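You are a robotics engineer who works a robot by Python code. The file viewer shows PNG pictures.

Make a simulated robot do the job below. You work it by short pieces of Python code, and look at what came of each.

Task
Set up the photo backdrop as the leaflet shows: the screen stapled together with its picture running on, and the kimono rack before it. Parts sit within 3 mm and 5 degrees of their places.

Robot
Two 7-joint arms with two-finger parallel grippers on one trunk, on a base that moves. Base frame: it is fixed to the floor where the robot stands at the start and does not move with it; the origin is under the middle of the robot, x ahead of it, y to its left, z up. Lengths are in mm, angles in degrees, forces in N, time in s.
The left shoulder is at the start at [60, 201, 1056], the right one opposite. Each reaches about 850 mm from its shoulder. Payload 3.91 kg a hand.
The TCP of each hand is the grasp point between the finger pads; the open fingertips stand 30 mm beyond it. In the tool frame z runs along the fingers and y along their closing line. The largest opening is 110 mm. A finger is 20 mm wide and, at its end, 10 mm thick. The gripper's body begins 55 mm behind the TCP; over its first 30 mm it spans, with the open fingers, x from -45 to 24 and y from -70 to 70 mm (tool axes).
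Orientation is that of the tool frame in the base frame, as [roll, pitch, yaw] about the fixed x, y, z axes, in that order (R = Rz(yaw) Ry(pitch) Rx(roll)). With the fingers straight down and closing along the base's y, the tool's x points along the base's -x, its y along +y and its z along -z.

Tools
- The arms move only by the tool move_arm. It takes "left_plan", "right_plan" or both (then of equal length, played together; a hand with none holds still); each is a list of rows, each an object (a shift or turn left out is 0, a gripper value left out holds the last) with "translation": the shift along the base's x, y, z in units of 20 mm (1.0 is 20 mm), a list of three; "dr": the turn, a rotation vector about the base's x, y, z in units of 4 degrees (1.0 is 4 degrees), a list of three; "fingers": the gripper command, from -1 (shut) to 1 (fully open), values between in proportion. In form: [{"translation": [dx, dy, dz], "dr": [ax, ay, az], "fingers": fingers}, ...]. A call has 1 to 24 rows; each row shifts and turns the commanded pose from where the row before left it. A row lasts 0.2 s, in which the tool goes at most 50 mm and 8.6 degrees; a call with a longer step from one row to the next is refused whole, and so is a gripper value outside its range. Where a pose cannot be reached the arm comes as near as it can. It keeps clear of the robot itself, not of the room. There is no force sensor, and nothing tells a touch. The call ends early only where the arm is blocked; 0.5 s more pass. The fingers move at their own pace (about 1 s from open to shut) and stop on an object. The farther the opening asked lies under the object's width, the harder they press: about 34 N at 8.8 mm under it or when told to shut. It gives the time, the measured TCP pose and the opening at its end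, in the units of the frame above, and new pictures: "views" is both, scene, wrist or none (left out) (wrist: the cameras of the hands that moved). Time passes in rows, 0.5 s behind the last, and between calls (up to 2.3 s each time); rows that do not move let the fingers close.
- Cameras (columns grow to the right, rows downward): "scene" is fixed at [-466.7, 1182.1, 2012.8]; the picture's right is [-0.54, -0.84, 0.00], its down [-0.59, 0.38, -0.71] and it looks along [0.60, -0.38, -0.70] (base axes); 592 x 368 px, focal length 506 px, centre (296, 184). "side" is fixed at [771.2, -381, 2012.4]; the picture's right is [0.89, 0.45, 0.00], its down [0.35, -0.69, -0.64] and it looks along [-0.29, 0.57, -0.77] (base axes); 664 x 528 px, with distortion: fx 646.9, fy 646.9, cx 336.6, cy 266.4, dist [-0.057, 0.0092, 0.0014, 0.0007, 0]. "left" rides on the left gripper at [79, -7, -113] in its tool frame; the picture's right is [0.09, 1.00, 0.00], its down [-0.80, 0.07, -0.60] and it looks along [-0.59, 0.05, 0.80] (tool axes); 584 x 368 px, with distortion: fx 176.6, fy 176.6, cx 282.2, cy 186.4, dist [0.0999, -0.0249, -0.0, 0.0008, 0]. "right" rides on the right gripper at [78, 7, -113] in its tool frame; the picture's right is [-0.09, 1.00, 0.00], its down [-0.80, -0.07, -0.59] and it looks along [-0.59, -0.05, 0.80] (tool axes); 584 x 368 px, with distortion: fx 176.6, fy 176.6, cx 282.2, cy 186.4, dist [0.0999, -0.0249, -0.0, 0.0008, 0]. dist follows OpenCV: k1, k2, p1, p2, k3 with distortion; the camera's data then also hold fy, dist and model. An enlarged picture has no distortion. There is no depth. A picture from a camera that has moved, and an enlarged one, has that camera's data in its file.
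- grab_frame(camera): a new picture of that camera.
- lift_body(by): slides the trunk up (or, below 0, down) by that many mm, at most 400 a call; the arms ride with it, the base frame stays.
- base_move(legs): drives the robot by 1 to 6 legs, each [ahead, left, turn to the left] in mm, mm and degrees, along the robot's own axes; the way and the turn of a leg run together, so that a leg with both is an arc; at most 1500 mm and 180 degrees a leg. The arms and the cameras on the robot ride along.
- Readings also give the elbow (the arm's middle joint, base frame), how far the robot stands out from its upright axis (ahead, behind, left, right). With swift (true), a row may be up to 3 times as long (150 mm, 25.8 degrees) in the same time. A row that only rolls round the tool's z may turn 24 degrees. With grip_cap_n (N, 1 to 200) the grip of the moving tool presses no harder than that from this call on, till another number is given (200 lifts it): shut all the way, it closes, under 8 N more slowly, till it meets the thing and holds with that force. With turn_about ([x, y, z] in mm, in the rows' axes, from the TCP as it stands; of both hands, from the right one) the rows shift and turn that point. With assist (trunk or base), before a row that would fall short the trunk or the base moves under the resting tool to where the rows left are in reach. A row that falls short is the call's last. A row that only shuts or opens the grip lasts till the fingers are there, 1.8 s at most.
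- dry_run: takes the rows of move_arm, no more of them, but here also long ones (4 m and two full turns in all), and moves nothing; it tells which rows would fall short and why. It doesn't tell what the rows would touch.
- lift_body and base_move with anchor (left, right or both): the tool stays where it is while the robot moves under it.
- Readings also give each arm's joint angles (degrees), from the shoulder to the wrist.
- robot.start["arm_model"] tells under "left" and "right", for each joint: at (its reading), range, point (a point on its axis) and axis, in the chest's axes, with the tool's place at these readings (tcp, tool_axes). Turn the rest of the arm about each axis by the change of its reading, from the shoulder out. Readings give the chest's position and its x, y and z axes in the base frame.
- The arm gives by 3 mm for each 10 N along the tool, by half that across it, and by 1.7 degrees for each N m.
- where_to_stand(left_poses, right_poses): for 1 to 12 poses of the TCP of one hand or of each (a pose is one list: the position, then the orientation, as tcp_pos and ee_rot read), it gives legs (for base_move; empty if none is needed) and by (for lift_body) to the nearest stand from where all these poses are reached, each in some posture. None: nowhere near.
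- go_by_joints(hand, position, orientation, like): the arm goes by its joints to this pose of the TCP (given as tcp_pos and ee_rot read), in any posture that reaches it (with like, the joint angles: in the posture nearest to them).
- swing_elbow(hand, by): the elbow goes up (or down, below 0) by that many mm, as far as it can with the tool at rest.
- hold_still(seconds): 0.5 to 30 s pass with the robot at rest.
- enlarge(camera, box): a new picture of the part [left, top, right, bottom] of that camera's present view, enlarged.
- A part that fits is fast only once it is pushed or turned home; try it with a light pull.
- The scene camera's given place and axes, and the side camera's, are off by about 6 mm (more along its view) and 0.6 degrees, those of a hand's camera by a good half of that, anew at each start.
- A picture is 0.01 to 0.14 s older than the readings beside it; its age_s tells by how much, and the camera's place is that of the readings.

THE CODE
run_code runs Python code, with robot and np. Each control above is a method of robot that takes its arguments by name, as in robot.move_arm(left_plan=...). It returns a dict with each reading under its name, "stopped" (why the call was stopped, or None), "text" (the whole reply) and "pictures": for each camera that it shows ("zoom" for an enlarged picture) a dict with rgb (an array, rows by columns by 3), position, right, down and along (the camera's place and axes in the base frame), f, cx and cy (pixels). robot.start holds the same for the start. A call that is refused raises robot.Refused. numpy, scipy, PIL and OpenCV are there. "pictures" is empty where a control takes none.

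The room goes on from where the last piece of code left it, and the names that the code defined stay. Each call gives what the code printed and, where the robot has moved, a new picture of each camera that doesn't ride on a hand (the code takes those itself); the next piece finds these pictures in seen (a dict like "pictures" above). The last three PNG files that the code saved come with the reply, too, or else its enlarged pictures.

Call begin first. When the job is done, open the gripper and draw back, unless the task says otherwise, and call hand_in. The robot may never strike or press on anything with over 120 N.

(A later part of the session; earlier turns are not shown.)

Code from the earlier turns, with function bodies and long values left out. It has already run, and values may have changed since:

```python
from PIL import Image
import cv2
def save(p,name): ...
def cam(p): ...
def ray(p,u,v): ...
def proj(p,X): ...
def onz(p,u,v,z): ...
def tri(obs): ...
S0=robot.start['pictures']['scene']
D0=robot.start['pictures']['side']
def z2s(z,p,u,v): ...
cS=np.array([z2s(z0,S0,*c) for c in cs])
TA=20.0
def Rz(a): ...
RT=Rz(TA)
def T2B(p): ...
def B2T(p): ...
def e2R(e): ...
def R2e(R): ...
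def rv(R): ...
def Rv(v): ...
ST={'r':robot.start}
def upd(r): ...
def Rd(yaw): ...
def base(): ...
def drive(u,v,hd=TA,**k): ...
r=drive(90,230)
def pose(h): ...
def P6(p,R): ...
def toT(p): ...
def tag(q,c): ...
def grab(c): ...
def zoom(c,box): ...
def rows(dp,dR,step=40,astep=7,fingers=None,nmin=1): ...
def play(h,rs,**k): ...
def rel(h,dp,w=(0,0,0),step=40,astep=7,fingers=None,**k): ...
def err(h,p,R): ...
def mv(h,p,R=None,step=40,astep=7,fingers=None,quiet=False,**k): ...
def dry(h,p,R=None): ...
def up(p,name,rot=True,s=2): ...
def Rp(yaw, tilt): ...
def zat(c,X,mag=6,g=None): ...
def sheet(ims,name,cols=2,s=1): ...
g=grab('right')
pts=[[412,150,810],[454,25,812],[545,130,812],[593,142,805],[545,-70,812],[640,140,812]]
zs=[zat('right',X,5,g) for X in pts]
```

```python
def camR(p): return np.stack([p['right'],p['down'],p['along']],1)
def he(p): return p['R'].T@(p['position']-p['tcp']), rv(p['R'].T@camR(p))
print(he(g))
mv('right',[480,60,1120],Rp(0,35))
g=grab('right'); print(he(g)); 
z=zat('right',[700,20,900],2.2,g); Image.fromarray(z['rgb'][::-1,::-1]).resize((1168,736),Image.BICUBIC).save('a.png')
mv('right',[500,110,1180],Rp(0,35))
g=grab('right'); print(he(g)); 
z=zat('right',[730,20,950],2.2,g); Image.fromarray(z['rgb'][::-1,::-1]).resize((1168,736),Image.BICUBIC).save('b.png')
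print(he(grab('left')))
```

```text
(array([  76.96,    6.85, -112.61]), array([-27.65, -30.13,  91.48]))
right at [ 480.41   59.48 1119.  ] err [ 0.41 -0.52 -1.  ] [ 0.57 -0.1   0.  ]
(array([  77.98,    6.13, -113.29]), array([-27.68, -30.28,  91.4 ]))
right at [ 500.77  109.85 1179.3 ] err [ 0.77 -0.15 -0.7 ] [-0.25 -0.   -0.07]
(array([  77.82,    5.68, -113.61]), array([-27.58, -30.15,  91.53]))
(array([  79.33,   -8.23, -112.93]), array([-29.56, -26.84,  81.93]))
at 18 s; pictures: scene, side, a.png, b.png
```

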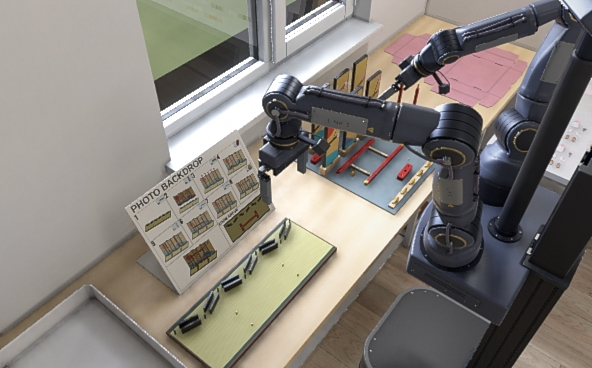

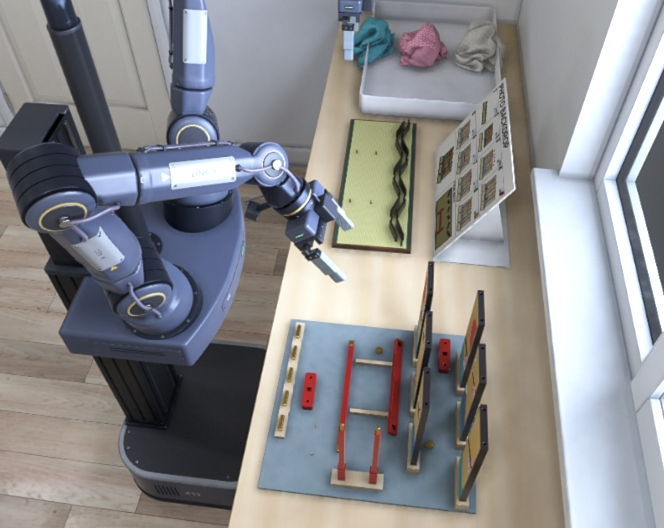

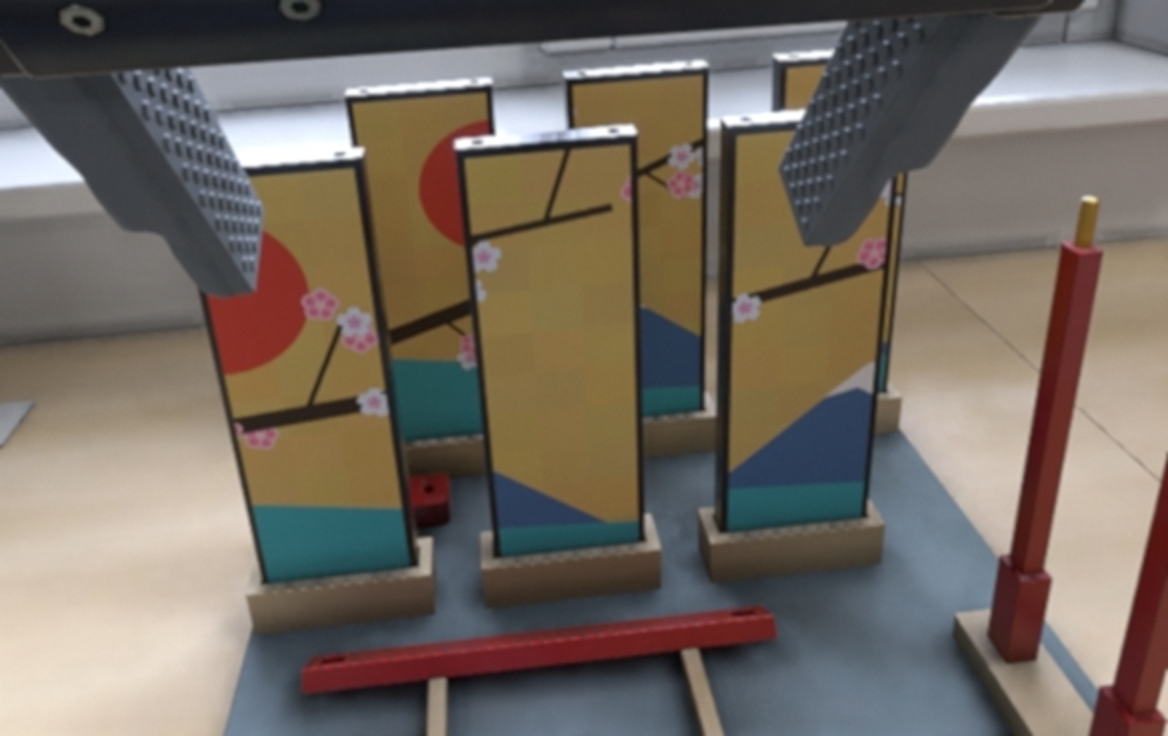

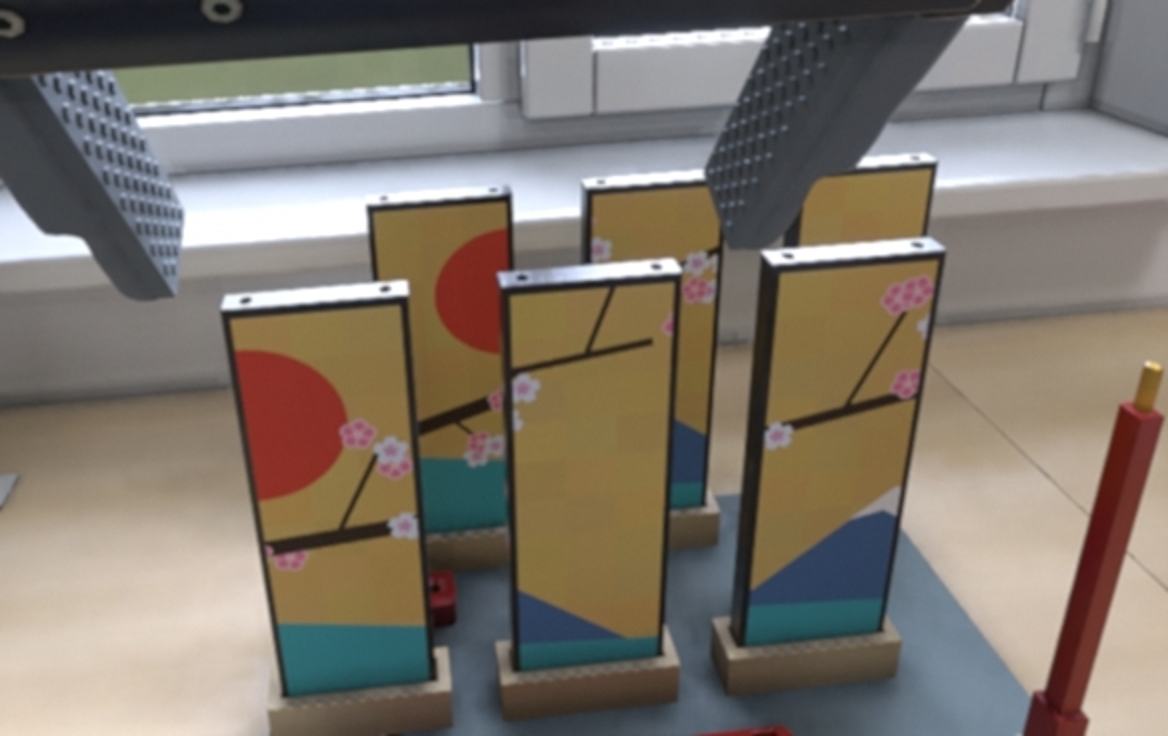

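```python
mv('right',[420,20,1180],Rp(0,0))
S0t=toT(S0); D0t=toT(D0)
LC=np.array([tri([(S0t,*cS[i]),(D0t,*q)])[0] for i,q in enumerate([(506,78),(515,188),(435,257),(436,152)])]); print(LC)
mv('left',[540,640,1060],Rp(0,20))
g=grab('left'); up(g,'a.png')
z=zat('left',LC.mean(0),2.4,g); up(z,'b.png')
```

```text
right at [ 419.21   19.39 1181.6 ] err [-0.79 -0.61  1.6 ] [-0.   0.2  0.3]
[[ 858.46  838.58 1053.07]
 [ 851.69  421.25 1056.18]
 [ 707.81  430.08  798.  ]
 [ 710.19  840.57  790.29]]
left at [ 538.4   639.52 1061.2 ] err [-1.6  -0.48  1.2 ] [ 0.  -0.   0.2]
at 22 s; pictures: scene, side, a.png, b.png
```

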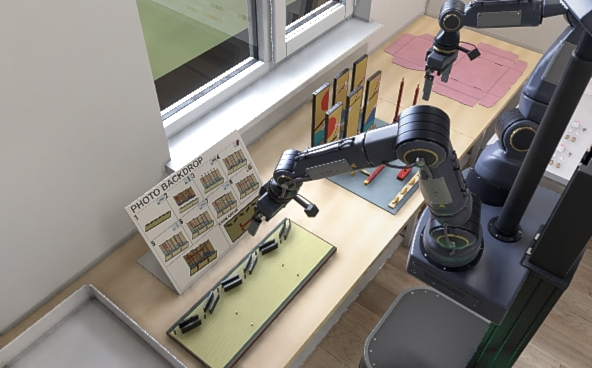

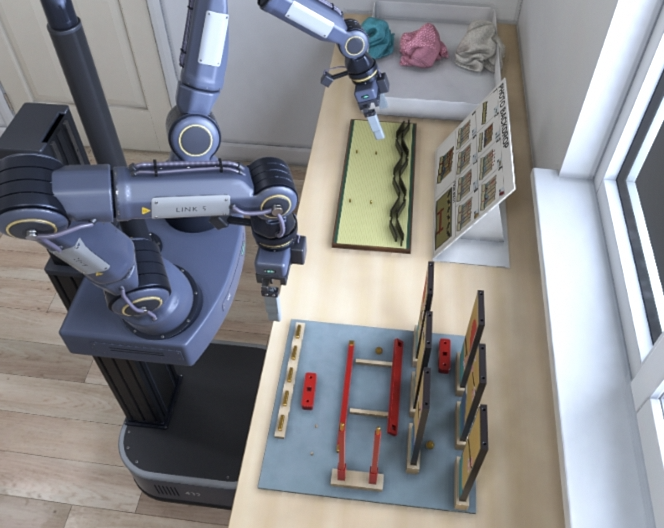

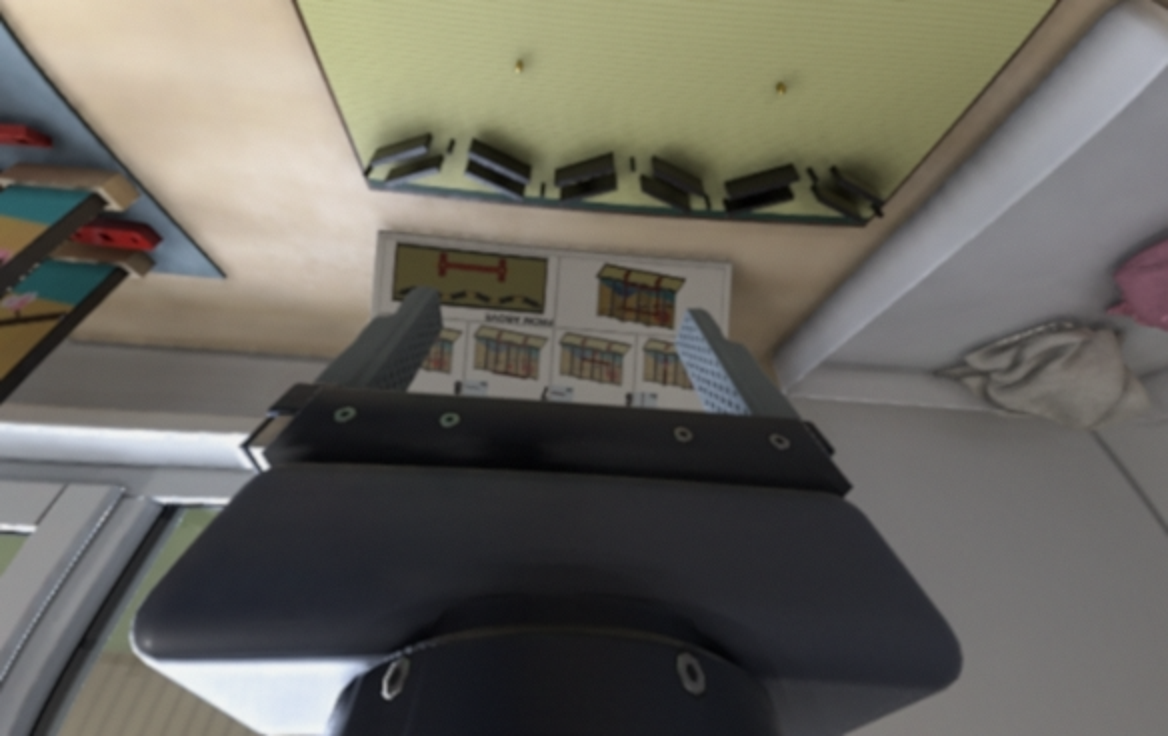

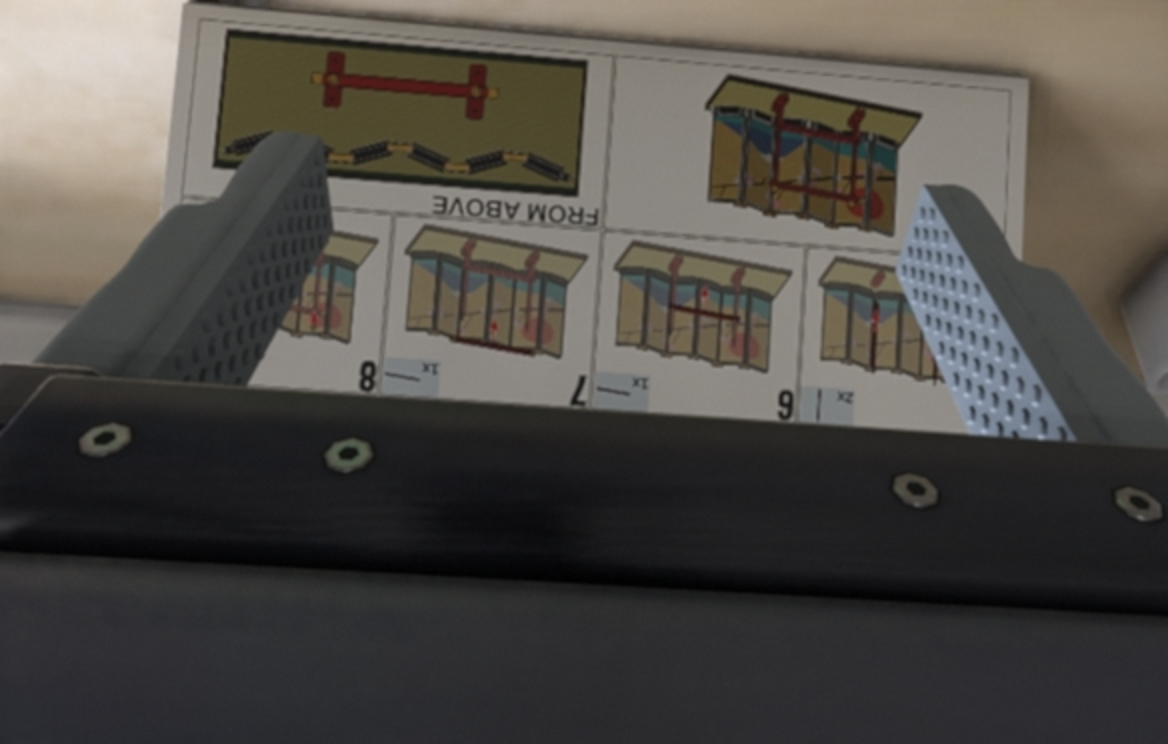

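```python
mv('left',[430,500,1180],Rp(0,0))
r=drive(90,630)
LN=np.cross(LC[1]-LC[0],LC[3]-LC[0]); LN/=np.linalg.norm(LN); LN*=np.sign(LN[2]); LM=LC.mean(0); print(LN,LM)
def handpts():
    P=[]
    for y in(-70,70):
        for x in(-10,10): P.append([x,y,30])
        for x in(-45,24): P.append([x,y,-55]);P.append([x,y,-130])
    for d in([35,0,0],[0,30,0],[0,-30,0],[0,0,35],[25,0,25]): P.append(np.array([79,0,-113])+d)
    return np.array(P,float)
HP=handpts()
def viewpose(yaw,tilt,roll,dist,tx=25,ty=0,target=LM):
    R=Rp(yaw,tilt)@Rz(roll); return target-R@np.array([tx,ty,dist]),R
CALP=[(0,30,0,170),(0,55,0,160),(0,65,0,230),(-35,50,0,190),(-35,40,40,190),(0,45,70,180),(0,45,35,140),(30,45,0,190),(30,40,-40,190),(0,45,-70,180),(0,45,-35,230),(0,12,0,230)]
for c in CALP:
    p,R=viewpose(*c); Q=p+HP@R.T
    print(c,p,'leaf clr',round(((Q-LM)@LN).min()),'zmin',round(Q[:,2].min()), 'wrist',p-205*R[:,2])
```

```text
left at [ 430.9  500.3 1179.7] err [ 0.9  0.3 -0.3] [ 0.   0.1 -0.1]
base (array([ 94.87, 625.26]), 20.4)
[-0.87  0.02  0.49] [782.04 632.62 924.38]
(0, 30, 0, 170) [ 718.69  632.62 1084.11] leaf clr 101 zmin 1053 wrist [ 616.19  632.62 1261.64]
(0, 55, 0, 160) [ 665.31  632.62 1036.64] leaf clr 125 zmin 1002 wrist [ 497.38  632.62 1154.22]
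(0, 65, 0, 230) [ 584.15  632.62 1044.24] leaf clr 199 zmin 987 wrist [ 398.36  632.62 1130.88]
(-35, 50, 0, 190) [ 675.97  706.88 1065.67] leaf clr 102 zmin 1039 wrist [ 547.33  796.96 1197.44]
(-35, 40, 40, 190) [ 684.79  681.09 1082.24] leaf clr 100 zmin 1025 wrist [ 576.85  756.67 1239.28]
(0, 45, 70, 180) [ 660.8   609.13 1057.71] leaf clr 123 zmin 988 wrist [ 515.85  609.13 1202.67]
(0, 45, 35, 140) [ 697.52  618.28 1037.86] leaf clr 88 zmin 982 wrist [ 552.56  618.28 1182.82]
(30, 45, 0, 190) [ 680.99  574.28 1076.41] leaf clr 102 zmin 1048 wrist [ 555.46  501.8  1221.37]
(30, 40, -40, 190) [ 680.94  592.81 1082.24] leaf clr 103 zmin 1025 wrist [ 566.82  526.92 1239.28]
(0, 45, -70, 180) [ 660.8   656.11 1057.71] leaf clr 124 zmin 988 wrist [ 515.85  656.11 1202.67]
(0, 45, -35, 230) [ 633.88  646.96 1101.5 ] leaf clr 174 zmin 1046 wrist [ 488.92  646.96 1246.46]
(0, 12, 0, 230) [ 758.67  632.62 1154.56] leaf clr 105 zmin 1123 wrist [ 716.05  632.62 1355.08]
at 27 s; pictures: scene, side
```

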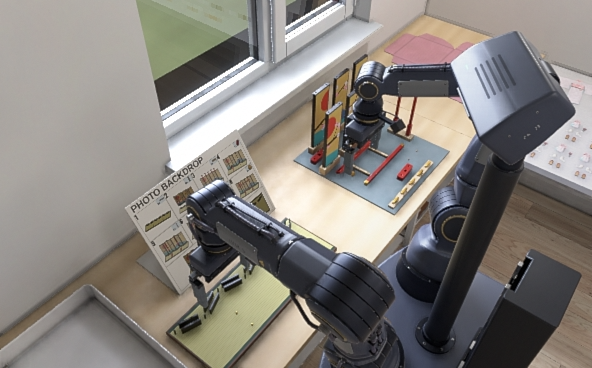

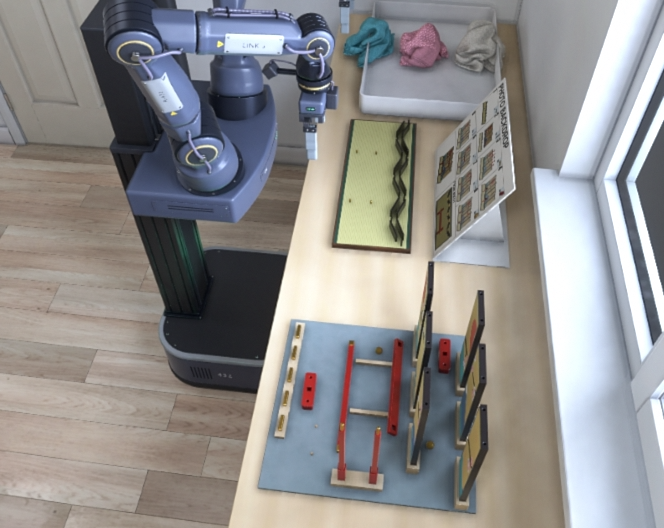

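```python
CMD={}
def resetcmd(h=None):
    for k in ([h] if h else ['left','right']): CMD[k]=list(pose(k))
resetcmd()
def play(h,rs,**k):
    for i in range(0,len(rs),24):
        r=upd(robot.move_arm(**{h+'_plan':rs[i:i+24]},**k))
        for row in rs[i:i+24]:
            CMD[h][0]=CMD[h][0]+B2T(np.array(row.get('translation',[0,0,0]))*20)
            CMD[h][1]=Rv(B2T(np.array(row.get('dr',[0,0,0]))*4))@CMD[h][1]
        if r.get('stopped') or 'short' in r['text']:
            print('!!',r['text'].split('time:')[0]); resetcmd(h); break
    return r
def tag(q,c):
    q['cam']=c
    if c in('left','right'):
        q['tcp'],q['R']=pose(c); q['joints']=np.array(ST['r'][c+'_joint angles']); q['cmd']=[x.copy() for x in CMD[c]]
    q['base']=np.array(ST['r']['robot x, y, heading'])
    return q
CAL={'left':[],'right':[]}
def calrun(h,sg):
    for c in CALP:
        p,R=viewpose(sg*c[0],c[1],sg*c[2],c[3])
        d=dry(h,p,R)
        if 'every row is in reach' not in d: print('skip',c,d[:150]); continue
        mv(h,p,R,quiet=True); upd(robot.hold_still(seconds=0.5))
        g=grab(h)
        zs=[zoom(h,[x0,y0,x0+146,y0+92]) for y0 in (20,108) for x0 in (140,286)]
        CAL[h].append((g,zs)); print(c,err(h,*CMD[h]))
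mv('right',[420,380,1180],Rp(0,0))
calrun('left',1)
mv('left',[430,880,1180],Rp(0,0))
calrun('right',-1)
mv('right',[420,400,1180],Rp(0,0))
sheet([g for g,z in CAL['left']],'a.png',3,0.8); sheet([g for g,z in CAL['right']],'b.png',3,0.8)
```

```text
right at [ 419.66  379.66 1179.3 ] err [-0.34 -0.34 -0.7 ] [-0.   0.2  0.2]
(0, 30, 0, 170) (array([0.08, 1.91, 0.69]), array([0.17, 0.  , 0.2 ]))
(0, 55, 0, 160) (array([0.01, 2.35, 1.46]), array([0.02, 0.1 , 0.07]))
(0, 65, 0, 230) (array([0.55, 1.35, 1.31]), array([ 0.  ,  0.1 , -0.23]))
(-35, 50, 0, 190) (array([0.22, 1.73, 1.54]), array([ 0.01, -0.  ,  0.26]))
(-35, 40, 40, 190) (array([-0.31,  0.72,  0.7 ]), array([-0.18, -0.01,  0.36]))
(0, 45, 70, 180) (array([-1.58, -0.09,  0.09]), array([-0.11, -0.21, -0.12]))
(0, 45, 35, 140) (array([-0.04, -1.14,  2.13]), array([-0.06,  0.07,  0.21]))
skip (30, 45, 0, 190) left hand would fall short: row 3, 4, 5 (row 3: the arm would meet the other arm; short by 5.0 mm and 5.0 degrees; another posture of the arm reaches 
skip (30, 40, -40, 190) left hand would fall short: row 4, 5, 6, 7, 8, 9 (row 4: joint 7 at its end (1 is at the shoulder); short by 3.0 mm and 5.0 degrees; another posture o
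skip (0, 45, -70, 180) left hand would fall short: row 6, 7, 8, 9 (row 6: joint 7 at its end (1 is at the shoulder); short by 3.0 mm and 5.0 degrees; another posture of the 
skip (0, 45, -35, 230) left hand would fall short: row 6 (row 6: joint 7 at its end (1 is at the shoulder); short by 10.0 mm and 8.0 degrees; another posture of the arm reac
skip (0, 12, 0, 230) left hand would fall short: row 4 (row 4: joint 7 at its end (1 is at the shoulder); short by 19.0 mm and 7.0 degrees; another posture of the arm reac
left at [ 430.79  881.84 1180.  ] err [ 0.79  1.84 -0.  ] [-0.2 -0.4 -0.5]
(0, 30, 0, 170) (array([-1.28, -0.07, -0.41]), array([ 0.16, -0.1 , -0.08]))
(0, 55, 0, 160) (array([-2.3 ,  0.71, -1.14]), array([ 0.12, -0.1 , -0.28]))
(0, 65, 0, 230) (array([-1.23,  1.75,  1.21]), array([ 0.13, -0.3 ,  0.15]))
(-35, 50, 0, 190) (array([0.58, 1.86, 0.44]), array([ 0.24,  0.16, -0.04]))
(-35, 40, 40, 190) (array([-1.28,  0.27,  0.1 ]), array([-0.16,  0.21, -0.14]))
skip (0, 45, 70, 180) right hand would fall short: row 2 (row 2: the arm would meet the other arm; short by 29.0 mm and 9.0 degrees; another posture of the arm reaches the 
(0, 45, 35, 140) (array([-1.55, -0.82,  1.34]), array([ 0.21, -0.11,  0.06]))
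skip (30, 45, 0, 190) right hand would fall short: row 1, 2, 3, 4, 5, 6 (row 1: the arm would meet the other arm; short by 9.0 mm and 9.0 degrees; another posture of the ar
skip (30, 40, -40, 190) right hand would fall short: row 1, 2, 3, 4, 5, 6, 7, 8, 9 (row 1: the arm would meet the other arm; short by 5.0 mm and 10.0 degrees; another posture
skip (0, 45, -70, 180) right hand would fall short: row 1, 2, 3, 4, 5, 6, 7, 8, 9 (row 1: the arm would meet the other arm; short by 2.0 mm and 4.0 degrees; another posture 
skip (0, 45, -35, 230) right hand would fall short: row 1, 2, 3, 4, 5, 6 (row 1: the arm would meet the other arm; short by 14.0 mm and 10.0 degrees; another posture of the 
skip (0, 12, 0, 230) right hand would fall short: row 5 (row 5: joint 7 at its end (1 is at the shoulder); short by 22.0 mm and 8.0 degrees; another posture of the arm rea
!! 
right at [ 692.07  641.59 1040.8 ] err [ 272.07  241.59 -139.2 ] [-13.55 -43.13  32.84]
at 65 s; pictures: scene, side, a.png, b.png
```

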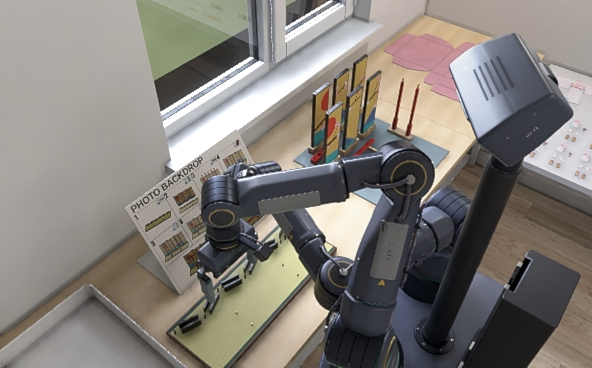

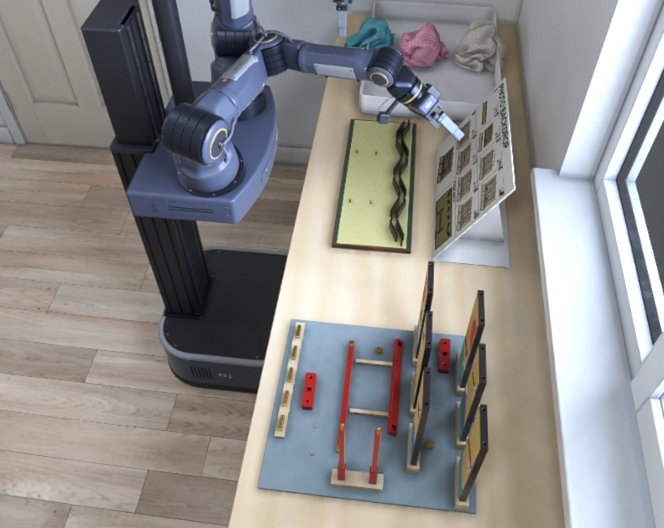

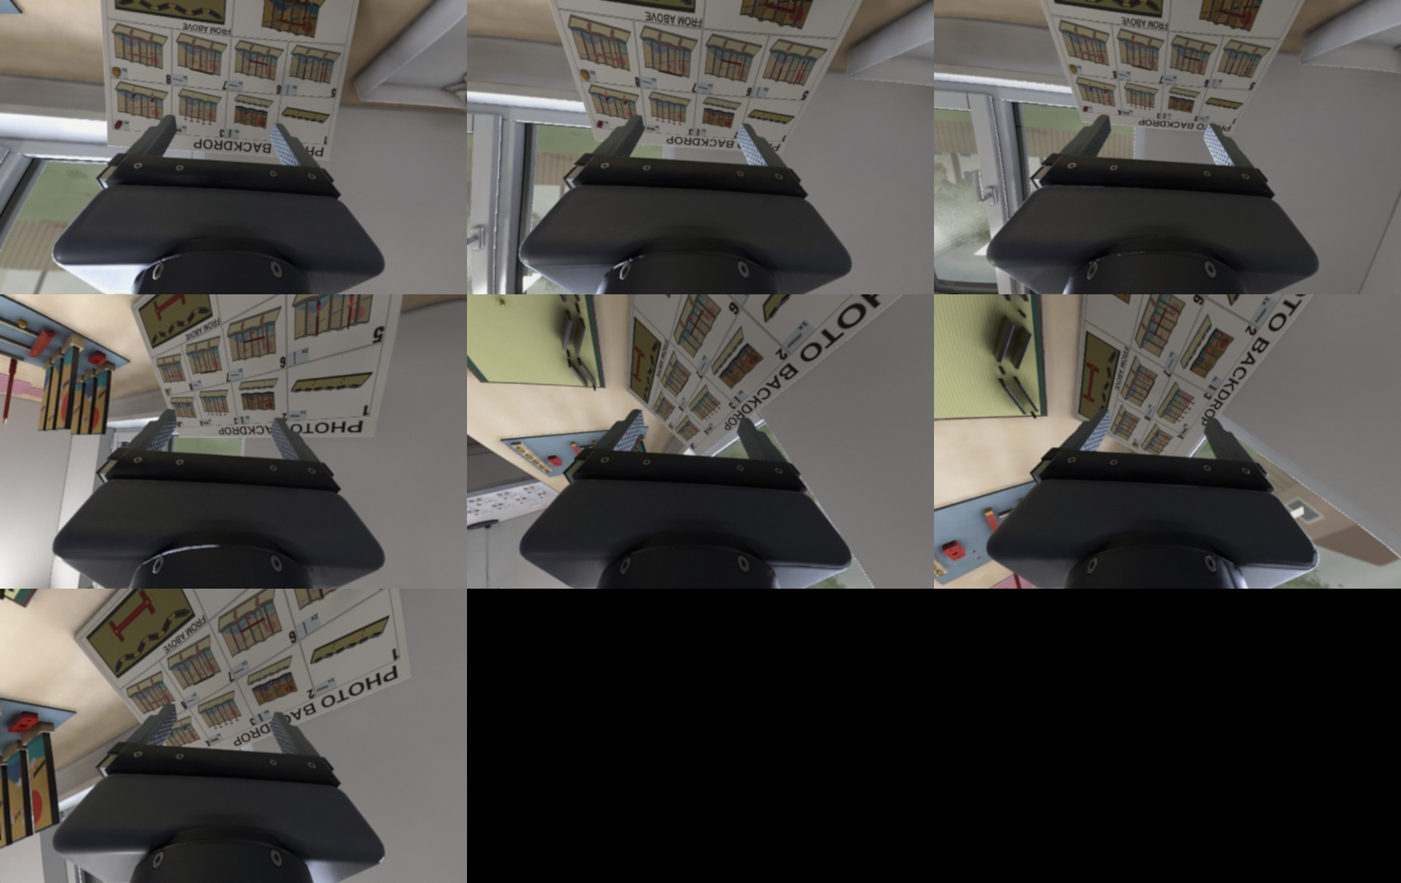

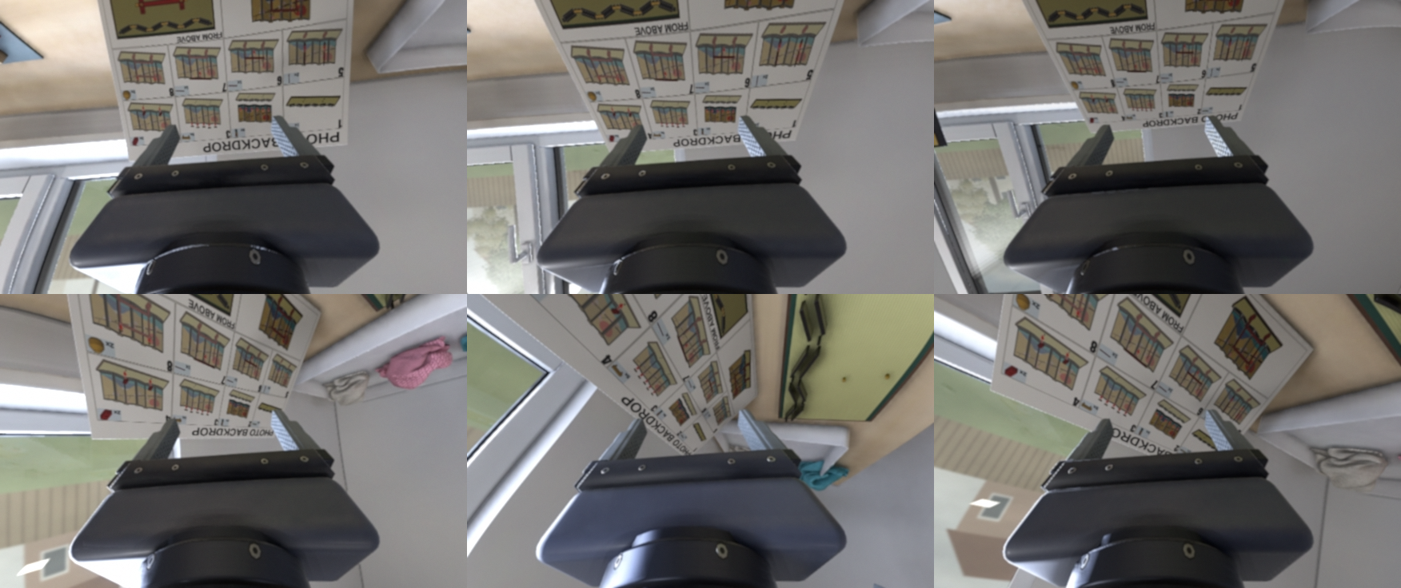

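```python
print(ST['r']['text'])
AM=robot.start['arm_model']
def fk_chest(h,q):
    m=AM[h]; R=np.eye(3); t=np.zeros(3); pts=[]
    for i in range(7):
        a=np.array(m['axis'][i]); p=np.array(m['point'][i]); pts.append(R@p+t)
        Ri=Rv(a/np.linalg.norm(a)*(q[i]-m['at'][i])); t=R@(p-Ri@p)+t; R=R@Ri
    return R@np.array(m['tcp'])+t,R@np.array(m['tool_axes']).T,np.array(pts)
def chest():
    r=ST['r']; return B2T(r['chest position']),RT.T@np.array(r['chest axes']).T
def fk(h,q):
    c,C=chest(); p,R,pts=fk_chest(h,q); return c+C@p,C@R,c+pts@C.T
for h in('left','right'):
    p,R,pts=fk(h,ST['r'][h+'_joint angles']); print(h,err(h,p,R)); print(pts)
for h in CAL:
    for g,z in CAL[h]: print(h,g['joints'])
```

```text
time: 64.7
left_tcp_pos: [102.3, 977.3, 1178.6]
left_ee_rot: [-179.9, 0.3, -160.3]
left_finger_gap: 109.9
left_joint angles: [-77.8, 50.7, -118.0, 109.4, -150.2, -83.1, 134.2]
left_elbow: [-32.4, 693.7, 1420.3]
right_tcp_pos: [430.9, 839.6, 1040.8]
right_ee_rot: [-150.7, 35.2, -115.9]
right_finger_gap: 109.9
right_joint angles: [-71.2, 108.6, -106.1, 92.3, -74.3, -57.8, 121.9]
right_elbow: [-12.4, 789.9, 1136.1]
right hand out of reach, approached as far as the arm can: row 1 (row 1: the arm would meet the other arm; short by 32.0 mm and 5.0 degrees)
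right joints allow a turn about the tool's z of: [0.0, 0.0]
trunk travel left (down, up): [-579.0, 11.0]
robot x, y, heading: [-124.7, 619.9, 20.4]
stands out: [650.0, 287.0, 326.0, 290.0]
chest position: [-123.9, 622.8, 1131.6]
chest axes: [[0.9385, 0.3454, -0.0015], [-0.3454, 0.9385, -0.0008], [0.0012, 0.0012, 1.0]]
left (array([ 0.74,  1.29, -0.72]), array([-0.02,  0.09,  0.1 ]))
[[ 154.73  773.12  980.6 ]
 [ 154.61  828.34 1131.85]
 [ 171.37  778.4  1218.47]
 [ 210.55  661.81 1420.58]
 [ 280.24  732.43 1408.98]
 [ 428.25  882.42 1384.32]
 [ 428.74  882.29 1314.32]]
right (array([ 0.49, -1.12, -0.85]), array([-0.11,  0.25, -0.06]))
[[ 155.78  480.71  980.63]
 [ 156.01  425.51 1131.77]
 [ 186.67  522.19 1132.62]
 [ 258.18  747.78 1134.52]
 [ 350.58  714.15 1151.34]
 [ 547.14  642.63 1187.12]
 [ 596.45  642.7  1137.43]]
left [-22.9  48.4   5.8  74.9 -49.4  46.8  52.4]
left [ -42.8   49.   -18.   105.3 -118.4   30.   136.7]
left [ -47.    46.7  -11.9  122.6 -130.    52.6  154.8]
left [   2.1   34.3   12.7  104.7 -164.9   -0.9  128.5]
left [ -24.6   36.4  -15.    94.8 -161.1  -18.4   97.7]
left [ -70.1   62.4  -57.5   98.  -146.1  -10.8  115.2]
left [ -65.6   70.   -61.8   91.4 -121.9  -15.2  129.8]
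right [-34.4  49.6 -12.1  74.7 -32.8  41.2  45.3]
right [ -44.8   50.2  -18.8  104.2 -114.8   30.3  135.3]
right [ -50.5   48.   -14.4  121.3 -127.9   51.3  155.4]
right [  -0.5   34.9   10.8  104.5 -165.    -0.4  130.2]
right [ -27.5   36.8  -17.5   95.  -159.9  -18.1   98.2]
right [ -70.8  109.2 -106.1   91.4  -73.5  -57.   122. ]
at 65 s; pictures: none, as the robot has not moved
```

```python
from scipy.optimize import least_squares
QN={'left':np.array([0,20,0,90,-20,75,0.]),'right':np.array([0,20,0,90,-20,75,0.])}
def ik(h,p,R,q0=None,q3=0,w3=0.05):
    lim=np.array(AM[h]['range']); q0=QN[h] if q0 is None else np.array(q0,float)
    def f(q):
        pp,RR,_=fk(h,q); return np.r_[pp-p,rv(RR@R.T)*3,(q[2]-q3)*w3]
    s=least_squares(f,np.clip(q0,lim[:,0]+4,lim[:,1]-4),bounds=(lim[:,0]+3,lim[:,1]-3))
    return s.x,float(np.linalg.norm(s.fun[:6]))
def goj(h,p,R,like=None,q3=0):
    p=np.asarray(p,float)
    if like is None:
        like,e=ik(h,p,R,q3=q3); print('ik',like,round(e,1))
    x=P6(p,R)
    r=upd(robot.go_by_joints(hand=h,position=x[:3],orientation=x[3:],like=[float(a) for a in like])); resetcmd(h)
    print(h,'at',pose(h)[0],'err',*err(h,p,R),r[h+'_joint angles']); return r
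r=upd(robot.swing_elbow(hand='left',by=40)); print(r['text'][:400])
print(dry('right',[660,600,1130]))
print(ik('left',np.array([450,900,1250.]),Rp(0,0)),ik('right',np.array([450,400,1250.]),Rp(0,0)))
```

```text
time: 65.2
left_tcp_pos: [102.2, 977.3, 1178.6]
left_ee_rot: [-179.9, 0.3, -160.3]
left_finger_gap: 109.9
left_joint angles: [-77.8, 50.7, -118.0, 109.4, -150.2, -83.1, 134.2]
left_elbow: [-32.4, 693.7, 1420.3]
left hand out of reach, approached as far as the arm can: row 1
right_tcp_pos: [431.0, 839.6, 1040.9]
right_ee_rot: [-150.7, 35.2, -115.9]
right_finger_gap: 109.9
right_joint angles: [-71.1
right hand would fall short: row 1, 2 (row 1: the arm would meet the other arm; short by 50.0 mm and 0.0 degrees; another posture of the arm reaches the last pose; with assist the robot looks for a place from which the rows are in reach)
(array([ -8.55,  -2.2 ,  -0.  ,  94.01, -19.82,  91.21,   8.44]), 2.359419741349411e-13) (array([-16.31,  -0.82,   0.  ,  95.46, -19.23,  91.14,  17.11]), 3.652958353437907e-13)
at 65 s; pictures: scene, side
```

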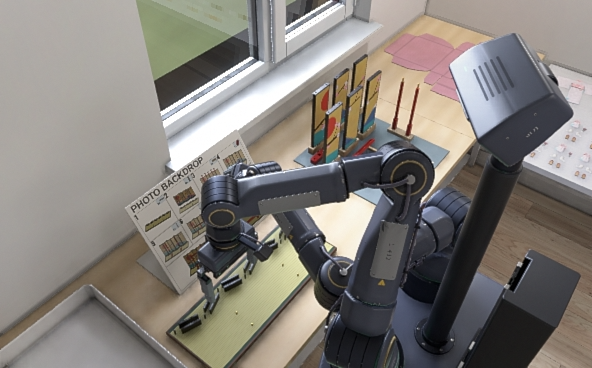

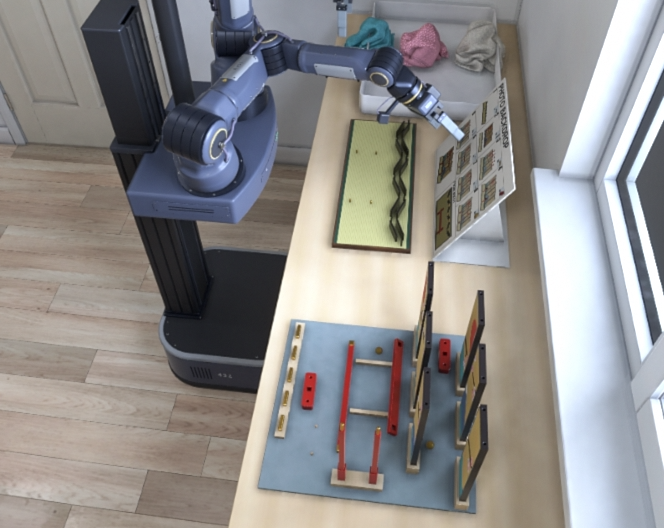

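```python
def drive(u,v,hd=TA,**k):
    x,y,h=ST['r']['robot x, y, heading']
    d=Rz(h).T@(T2B([u,v,0])-np.array([x,y,0]))
    legs=[[float(d[0]),float(d[1]),0.0]]
    if abs(hd-h)>0.9: legs.append([0,0,float(hd-h)])
    r=upd(robot.base_move(legs=legs,**k)); resetcmd(); print('base',base()); return r
drive(-150,630)
r=upd(robot.swing_elbow(hand='right',by=250)); print(r['text'][:700]); resetcmd()
```

```text
base (array([-148.81,  630.84]), 20.3)
time: 67.8
left_tcp_pos: [-130.2, 899.2, 1178.9]
left_ee_rot: [-179.9, 0.3, -160.3]
left_finger_gap: 109.9
left_joint angles: [-77.8, 50.7, -118.0, 109.4, -150.2, -83.1, 134.2]
left_elbow: [-257.9, 614.1, 1420.7]
right_tcp_pos: [199.0, 760.6, 1041.3]
right_ee_rot: [-150.9, 35.0, -116.0]
right_finger_gap: 109.9
right_joint angles: [-71.1, 108.5, -106.1, 92.2, -74.6, -58.0, 122.0]
right_elbow: [-242.9, 708.7, 1135.0]
right hand out of reach, approached as far as the arm can: row 1
trunk travel left (down, up): [-576.0, 14.0]
robot x, y, heading: [-355.6, 542.0, 20.3]
stands out: [650.0, 287.0, 326.0, 290.0]
chest position: [-357.4, 544.1, 1130.0]
chest axes: [[0.9385, 0.3453, -0.0015], [-0.345
at 68 s; pictures: scene, side
```

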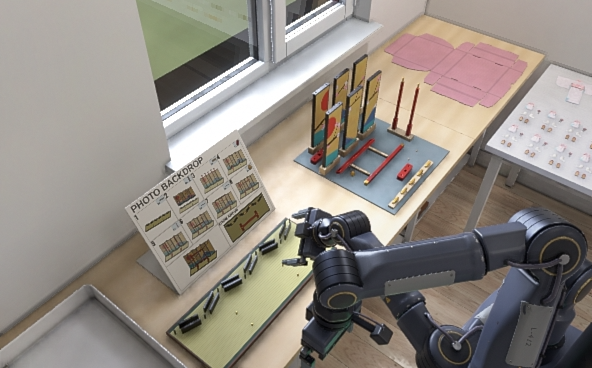

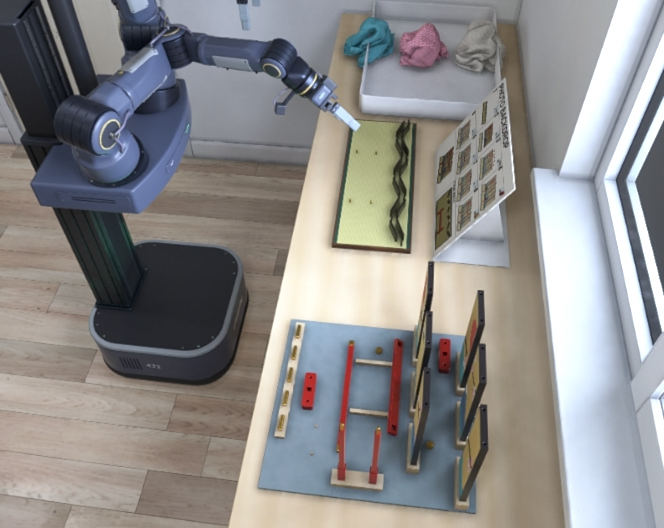

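```python
for h,p in (('right',[300,380,1200]),('left',[230,900,1220])):
    try: goj(h,p,Rp(0,0))
    except robot.Refused as e: print(h,'refused',e)
```

```text
ik [ -6.54  14.53   0.    84.85 -20.06  83.4    9.56] 0.0
right at [ 298.72  377.18 1199.1 ] err [-1.28 -2.82 -0.9 ] [0.3 0.  0.2] [-6.8, 14.0, -0.6, 85.8, -19.7, 82.7, 9.1]
ik [ -6.52   2.18  -0.    95.24 -19.91  85.25   8.45] 0.0
left at [ 231.07  900.05 1219.4 ] err [ 1.07  0.05 -0.6 ] [-0.1 -0.1  0.1] [-18.5, 2.0, -12.0, 95.4, -19.6, 85.0, 8.5]
at 80 s; pictures: scene, side
```

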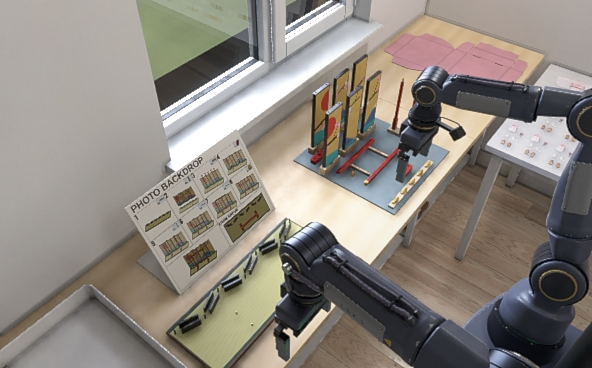

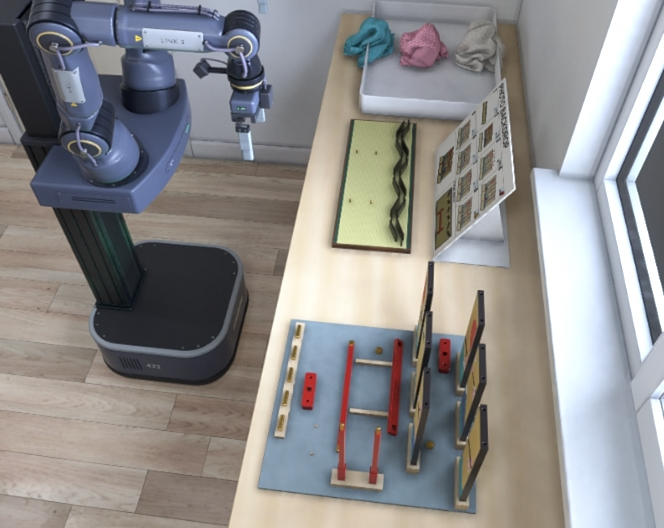

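```python
ex=(LC[1]+LC[2]-LC[0]-LC[3]); ex-=LN*(ex@LN); ex/=np.linalg.norm(ex); ey=np.cross(ex,LN); ey*=-np.sign(ey[2])
SC=3.0; MW,MH=1320,960
def m2X(uv): 
    uv=np.asarray(uv,float); return LM+((uv[...,:1]-MW/2)*ex+(uv[...,1:]-MH/2)*ey)/SC
gx,gy=np.meshgrid(np.arange(MW),np.arange(MH)); GX=m2X(np.stack([gx,gy],-1))
def mosaic(zs):
    o=np.zeros((MH,MW),np.float32); M=np.zeros((MH,MW),np.uint8)
    for z in zs:
        uv=proj(z,GX).astype(np.float32); h,w=z['rgb'].shape[:2]
        m=(uv[...,0]>2)&(uv[...,0]<w-3)&(uv[...,1]>2)&(uv[...,1]<h-3)
        gr=cv2.cvtColor(z['rgb'],cv2.COLOR_RGB2GRAY).astype(np.float32)
        im=cv2.remap(gr,uv[...,0],uv[...,1],cv2.INTER_CUBIC)
        o[m]=im[m]; M[m]=1
    o=o/np.percentile(o[M>0],80)*200
    return np.clip(o,0,255).astype(np.uint8),M
VW=[(h,g,zs)+mosaic(zs) for h in CAL for g,zs in CAL[h]]
ref=VW[1][3]; refM=VW[1][4]
sift=cv2.SIFT_create(4000); kr,dr_=sift.detectAndCompute(ref,refM)
cor=cv2.goodFeaturesToTrack(ref,500,0.03,14,mask=cv2.erode(refM,np.ones((31,31),np.uint8)),blockSize=9)
OBS=[]
for h,g,zs,im,M in VW:
    k,d=sift.detectAndCompute(im,M)
    mm=[m for m,n in cv2.BFMatcher().knnMatch(dr_,d,k=2) if m.distance<0.8*n.distance and np.hypot(*(np.array(kr[m.queryIdx].pt)-k[m.trainIdx].pt))<60]
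    Hh,inl=cv2.findHomography(np.float32([kr[m.queryIdx].pt for m in mm]),np.float32([k[m.trainIdx].pt for m in mm]),cv2.RANSAC,2.0)
    w=cv2.warpPerspective(im,Hh,(MW,MH),flags=cv2.INTER_CUBIC|cv2.WARP_INVERSE_MAP); wm=cv2.warpPerspective(M,Hh,(MW,MH),flags=cv2.WARP_INVERSE_MAP)
    ob={}
    for j,c in enumerate(cor[:,0].astype(int)):
        x,y=c
        if x<22 or y<22 or x>MW-23 or y>MH-23 or wm[y-20:y+21,x-20:x+21].min()==0: continue
        s=cv2.matchTemplate(w[y-19:y+20,x-19:x+20],ref[y-15:y+16,x-15:x+16],cv2.TM_CCOEFF_NORMED)
        iy,ix=np.unravel_index(s.argmax(),s.shape)
        if s.max()<0.88 or min(iy,ix)<2 or max(iy,ix)>6: continue
        sx=0.5*(s[iy,ix-1]-s[iy,ix+1])/(s[iy,ix-1]-2*s[iy,ix]+s[iy,ix+1]); sy=0.5*(s[iy-1,ix]-s[iy+1,ix])/(s[iy-1,ix]-2*s[iy,ix]+s[iy+1,ix])
        q=cv2.perspectiveTransform(np.array([[[x+ix-4+sx,y+iy-4+sy]]],float),Hh)[0,0]
        X=np.linalg.solve(camR(zs[0]),m2X(q)-zs[0]['position']); ob[j]=X[:2]/X[2]
    OBS.append(ob); print(h,len(mm),inl.sum(),len(ob),np.abs(zs[0]['position']-g['position']).max())
sheet([np.dstack([v[3]]*3) for v in VW],'a.png',4,0.3)
```

```text
left 1006 938 417 0.0
left 3498 3498 485 0.0
left 1018 956 421 0.0
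left 757 712 353 0.0
left 585 566 313 0.0
left 657 626 303 0.0
left 750 730 306 0.0
right 897 846 413 0.0
right 935 842 408 0.0
right 710 662 412 0.0
right 721 677 368 0.0
right 547 521 307 0.0
right 736 710 296 0.0
at 80 s; pictures: a.png
```

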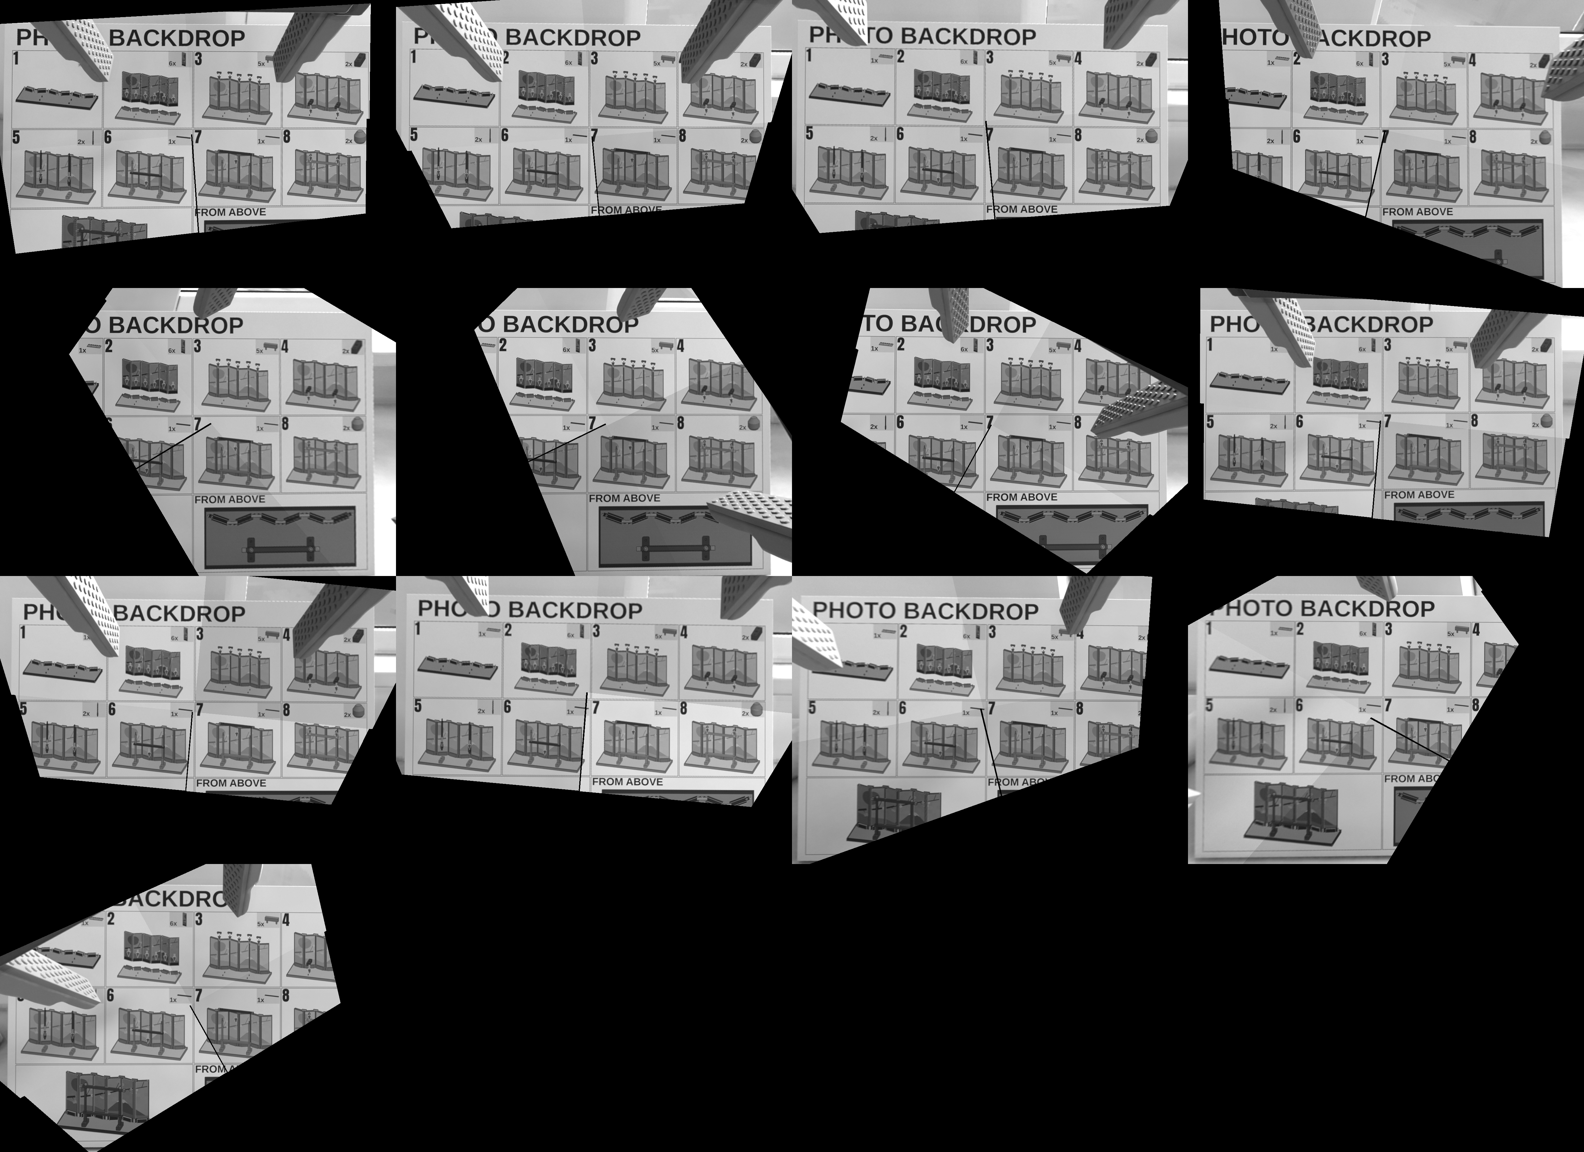

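```python
from scipy.sparse import lil_matrix
cnt=np.zeros(len(cor),int)
for ob in OBS:
    for j in ob: cnt[j]+=1
use=[j for j in range(len(cor)) if cnt[j]>=6]; idx={j:i for i,j in enumerate(use)}
P0=(cor[use,0]-[MW/2,MH/2])/SC
def ortho(M):
    U,_,Vt=np.linalg.svd(M); return U@Vt
C0=[(v[1]['position'].copy(),ortho(camR(v[1]))) for v in VW]
oi=[np.array([idx[j] for j in ob if j in idx]) for ob in OBS]; oo=[np.array([ob[j] for j in ob if j in idx]) for ob in OBS]
nv=len(VW)
P=P0.copy(); CP=[np.zeros(6) for v in VW]
def res_v(k,c,P):
    X=LM+P[oi[k],:1]*ex+P[oi[k],1:]*ey
    Y=(X-C0[k][0]-c[:3])@(C0[k][1]@Rv(c[3:])); return ((Y[:,:2]/Y[:,2:]-oo[k])*700).ravel()
def allres(x):
    P=x[6*nv:].reshape(-1,2)
    return np.concatenate([res_v(k,x[6*k:6*k+6],P) for k in range(nv)]+[(P-P0).ravel()*0.005])
J=lil_matrix((sum(2*len(o) for o in oi)+P0.size,6*nv+P0.size),dtype=int); r0=0
for k in range(nv):
    n=len(oi[k]); J[r0:r0+2*n,6*k:6*k+6]=1
    for a in range(2):
        for b in range(2): J[r0+2*np.arange(n)+a,6*nv+2*oi[k]+b]=1
    r0+=2*n
J[r0+np.arange(P0.size),6*nv+np.arange(P0.size)]=1
x0=np.r_[np.concatenate([least_squares(lambda c:res_v(k,c,P0),np.zeros(6)).x for k in range(nv)]),P0.ravel()]
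s=least_squares(allres,x0,jac_sparsity=J,loss='soft_l1',f_scale=0.5,x_scale='jac',max_nfev=60)
print('rms px',np.sqrt(np.mean(s.fun**2)),np.median(np.abs(s.fun)))
CT=[(C0[k][0]+s.x[6*k:6*k+3],C0[k][1]@Rv(s.x[6*k+3:6*k+6])) for k in range(nv)]
LP=s.x[6*nv:].reshape(-1,2)
def hefit(src,pr=True):
    # src(k)->(p,R); true cam = src*HE[h]; world = sim3(CT)
    def f(x,full=False):
        o=[]
        for k in range(nv):
            b=7+(0 if VW[k][0]=='left' else 6); p,R=src(k)
            pc=p+R@x[b:b+3]; Rc=R@Rv(x[b+3:b+6])
            pw=LM+x[:3]+(1+x[6])*Rv(x[3:6])@(CT[k][0]-LM); Rw=Rv(x[3:6])@CT[k][1]
            o.append(np.r_[pw-pc,rv(Rw@Rc.T)*5])
        return np.array(o) if full else np.concatenate(o)
    x=np.zeros(19)
    for h,b in(('left',7),('right',13)):
        k=[v[0] for v in VW].index(h); p,R=src(k); x[b:b+3]=R.T@(CT[k][0]-p); x[b+3:b+6]=rv(R.T@CT[k][1])
    s=least_squares(f,x); o=f(s.x,True); o[:,3:]/=5
    print('world',s.x[:6],'scale %.4f'%s.x[6],'L',s.x[7:13],'R',s.x[13:],'rms',np.sqrt((o**2).mean(0)))
    if pr: print(o)
    return s.x
print('camera pose'); xa=hefit(lambda k:C0[k])
print('tcp'); xb=hefit(lambda k:(VW[k][1]['tcp'],VW[k][1]['R']),False)
print('cmd'); xc=hefit(lambda k:VW[k][1]['cmd'],False)
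```

```text
rms px 0.05106785812712344 0.02467245142656893
camera pose
world [0.61 0.76 3.02 0.83 0.51 0.79] scale 0.0155 L [ 1.53  4.09 -3.31 -0.11 -0.16  0.1 ] R [ 1.91  3.41 -8.28 -0.03  0.14  0.19] rms [0.74 0.58 0.7  0.05 0.04 0.04]
[[ 0.97 -0.24  1.09 -0.08  0.01  0.03]
 [-0.08 -0.41  0.41  0.07  0.02  0.  ]
 [-0.61 -0.69 -0.34  0.01  0.02 -0.03]
 [ 0.31 -0.38  0.78 -0.07 -0.08 -0.03]
 [ 1.18  0.56  0.19  0.03  0.01  0.04]
 [ 0.7   0.12 -0.42  0.06 -0.04  0.03]
 [-0.82  0.95 -1.17 -0.05 -0.02  0.  ]
 [-0.78 -0.07  0.28  0.   -0.07 -0.09]
 [-0.83 -0.5   1.13  0.04 -0.04  0.03]
 [-0.42 -0.53 -0.36 -0.07  0.06  0.05]
 [ 0.75  0.58 -0.21 -0.05 -0.02 -0.03]
 [-0.87  1.1  -0.98  0.01  0.02  0.06]
 [ 0.51 -0.51 -0.4   0.01  0.04 -0.07]]
tcp
world [-0.03  1.32  2.14  0.82  0.54  0.71] scale 0.0206 L [  78.76   -5.1  -119.52  -29.38  -27.22   82.03] R [  80.83    9.28 -122.19  -27.72  -30.01   91.69] rms [0.47 0.58 0.67 0.04 0.07 0.07]
cmd
world [1.41 0.04 1.89 0.87 0.54 0.9 ] scale 0.0314 L [  77.26   -6.   -122.38  -29.56  -26.94   81.93] R [  82.01    7.71 -125.11  -27.99  -29.94   91.81] rms [0.39 0.5  0.4  0.1  0.1  0.12]
at 80 s; pictures: none, as the robot has not moved
```

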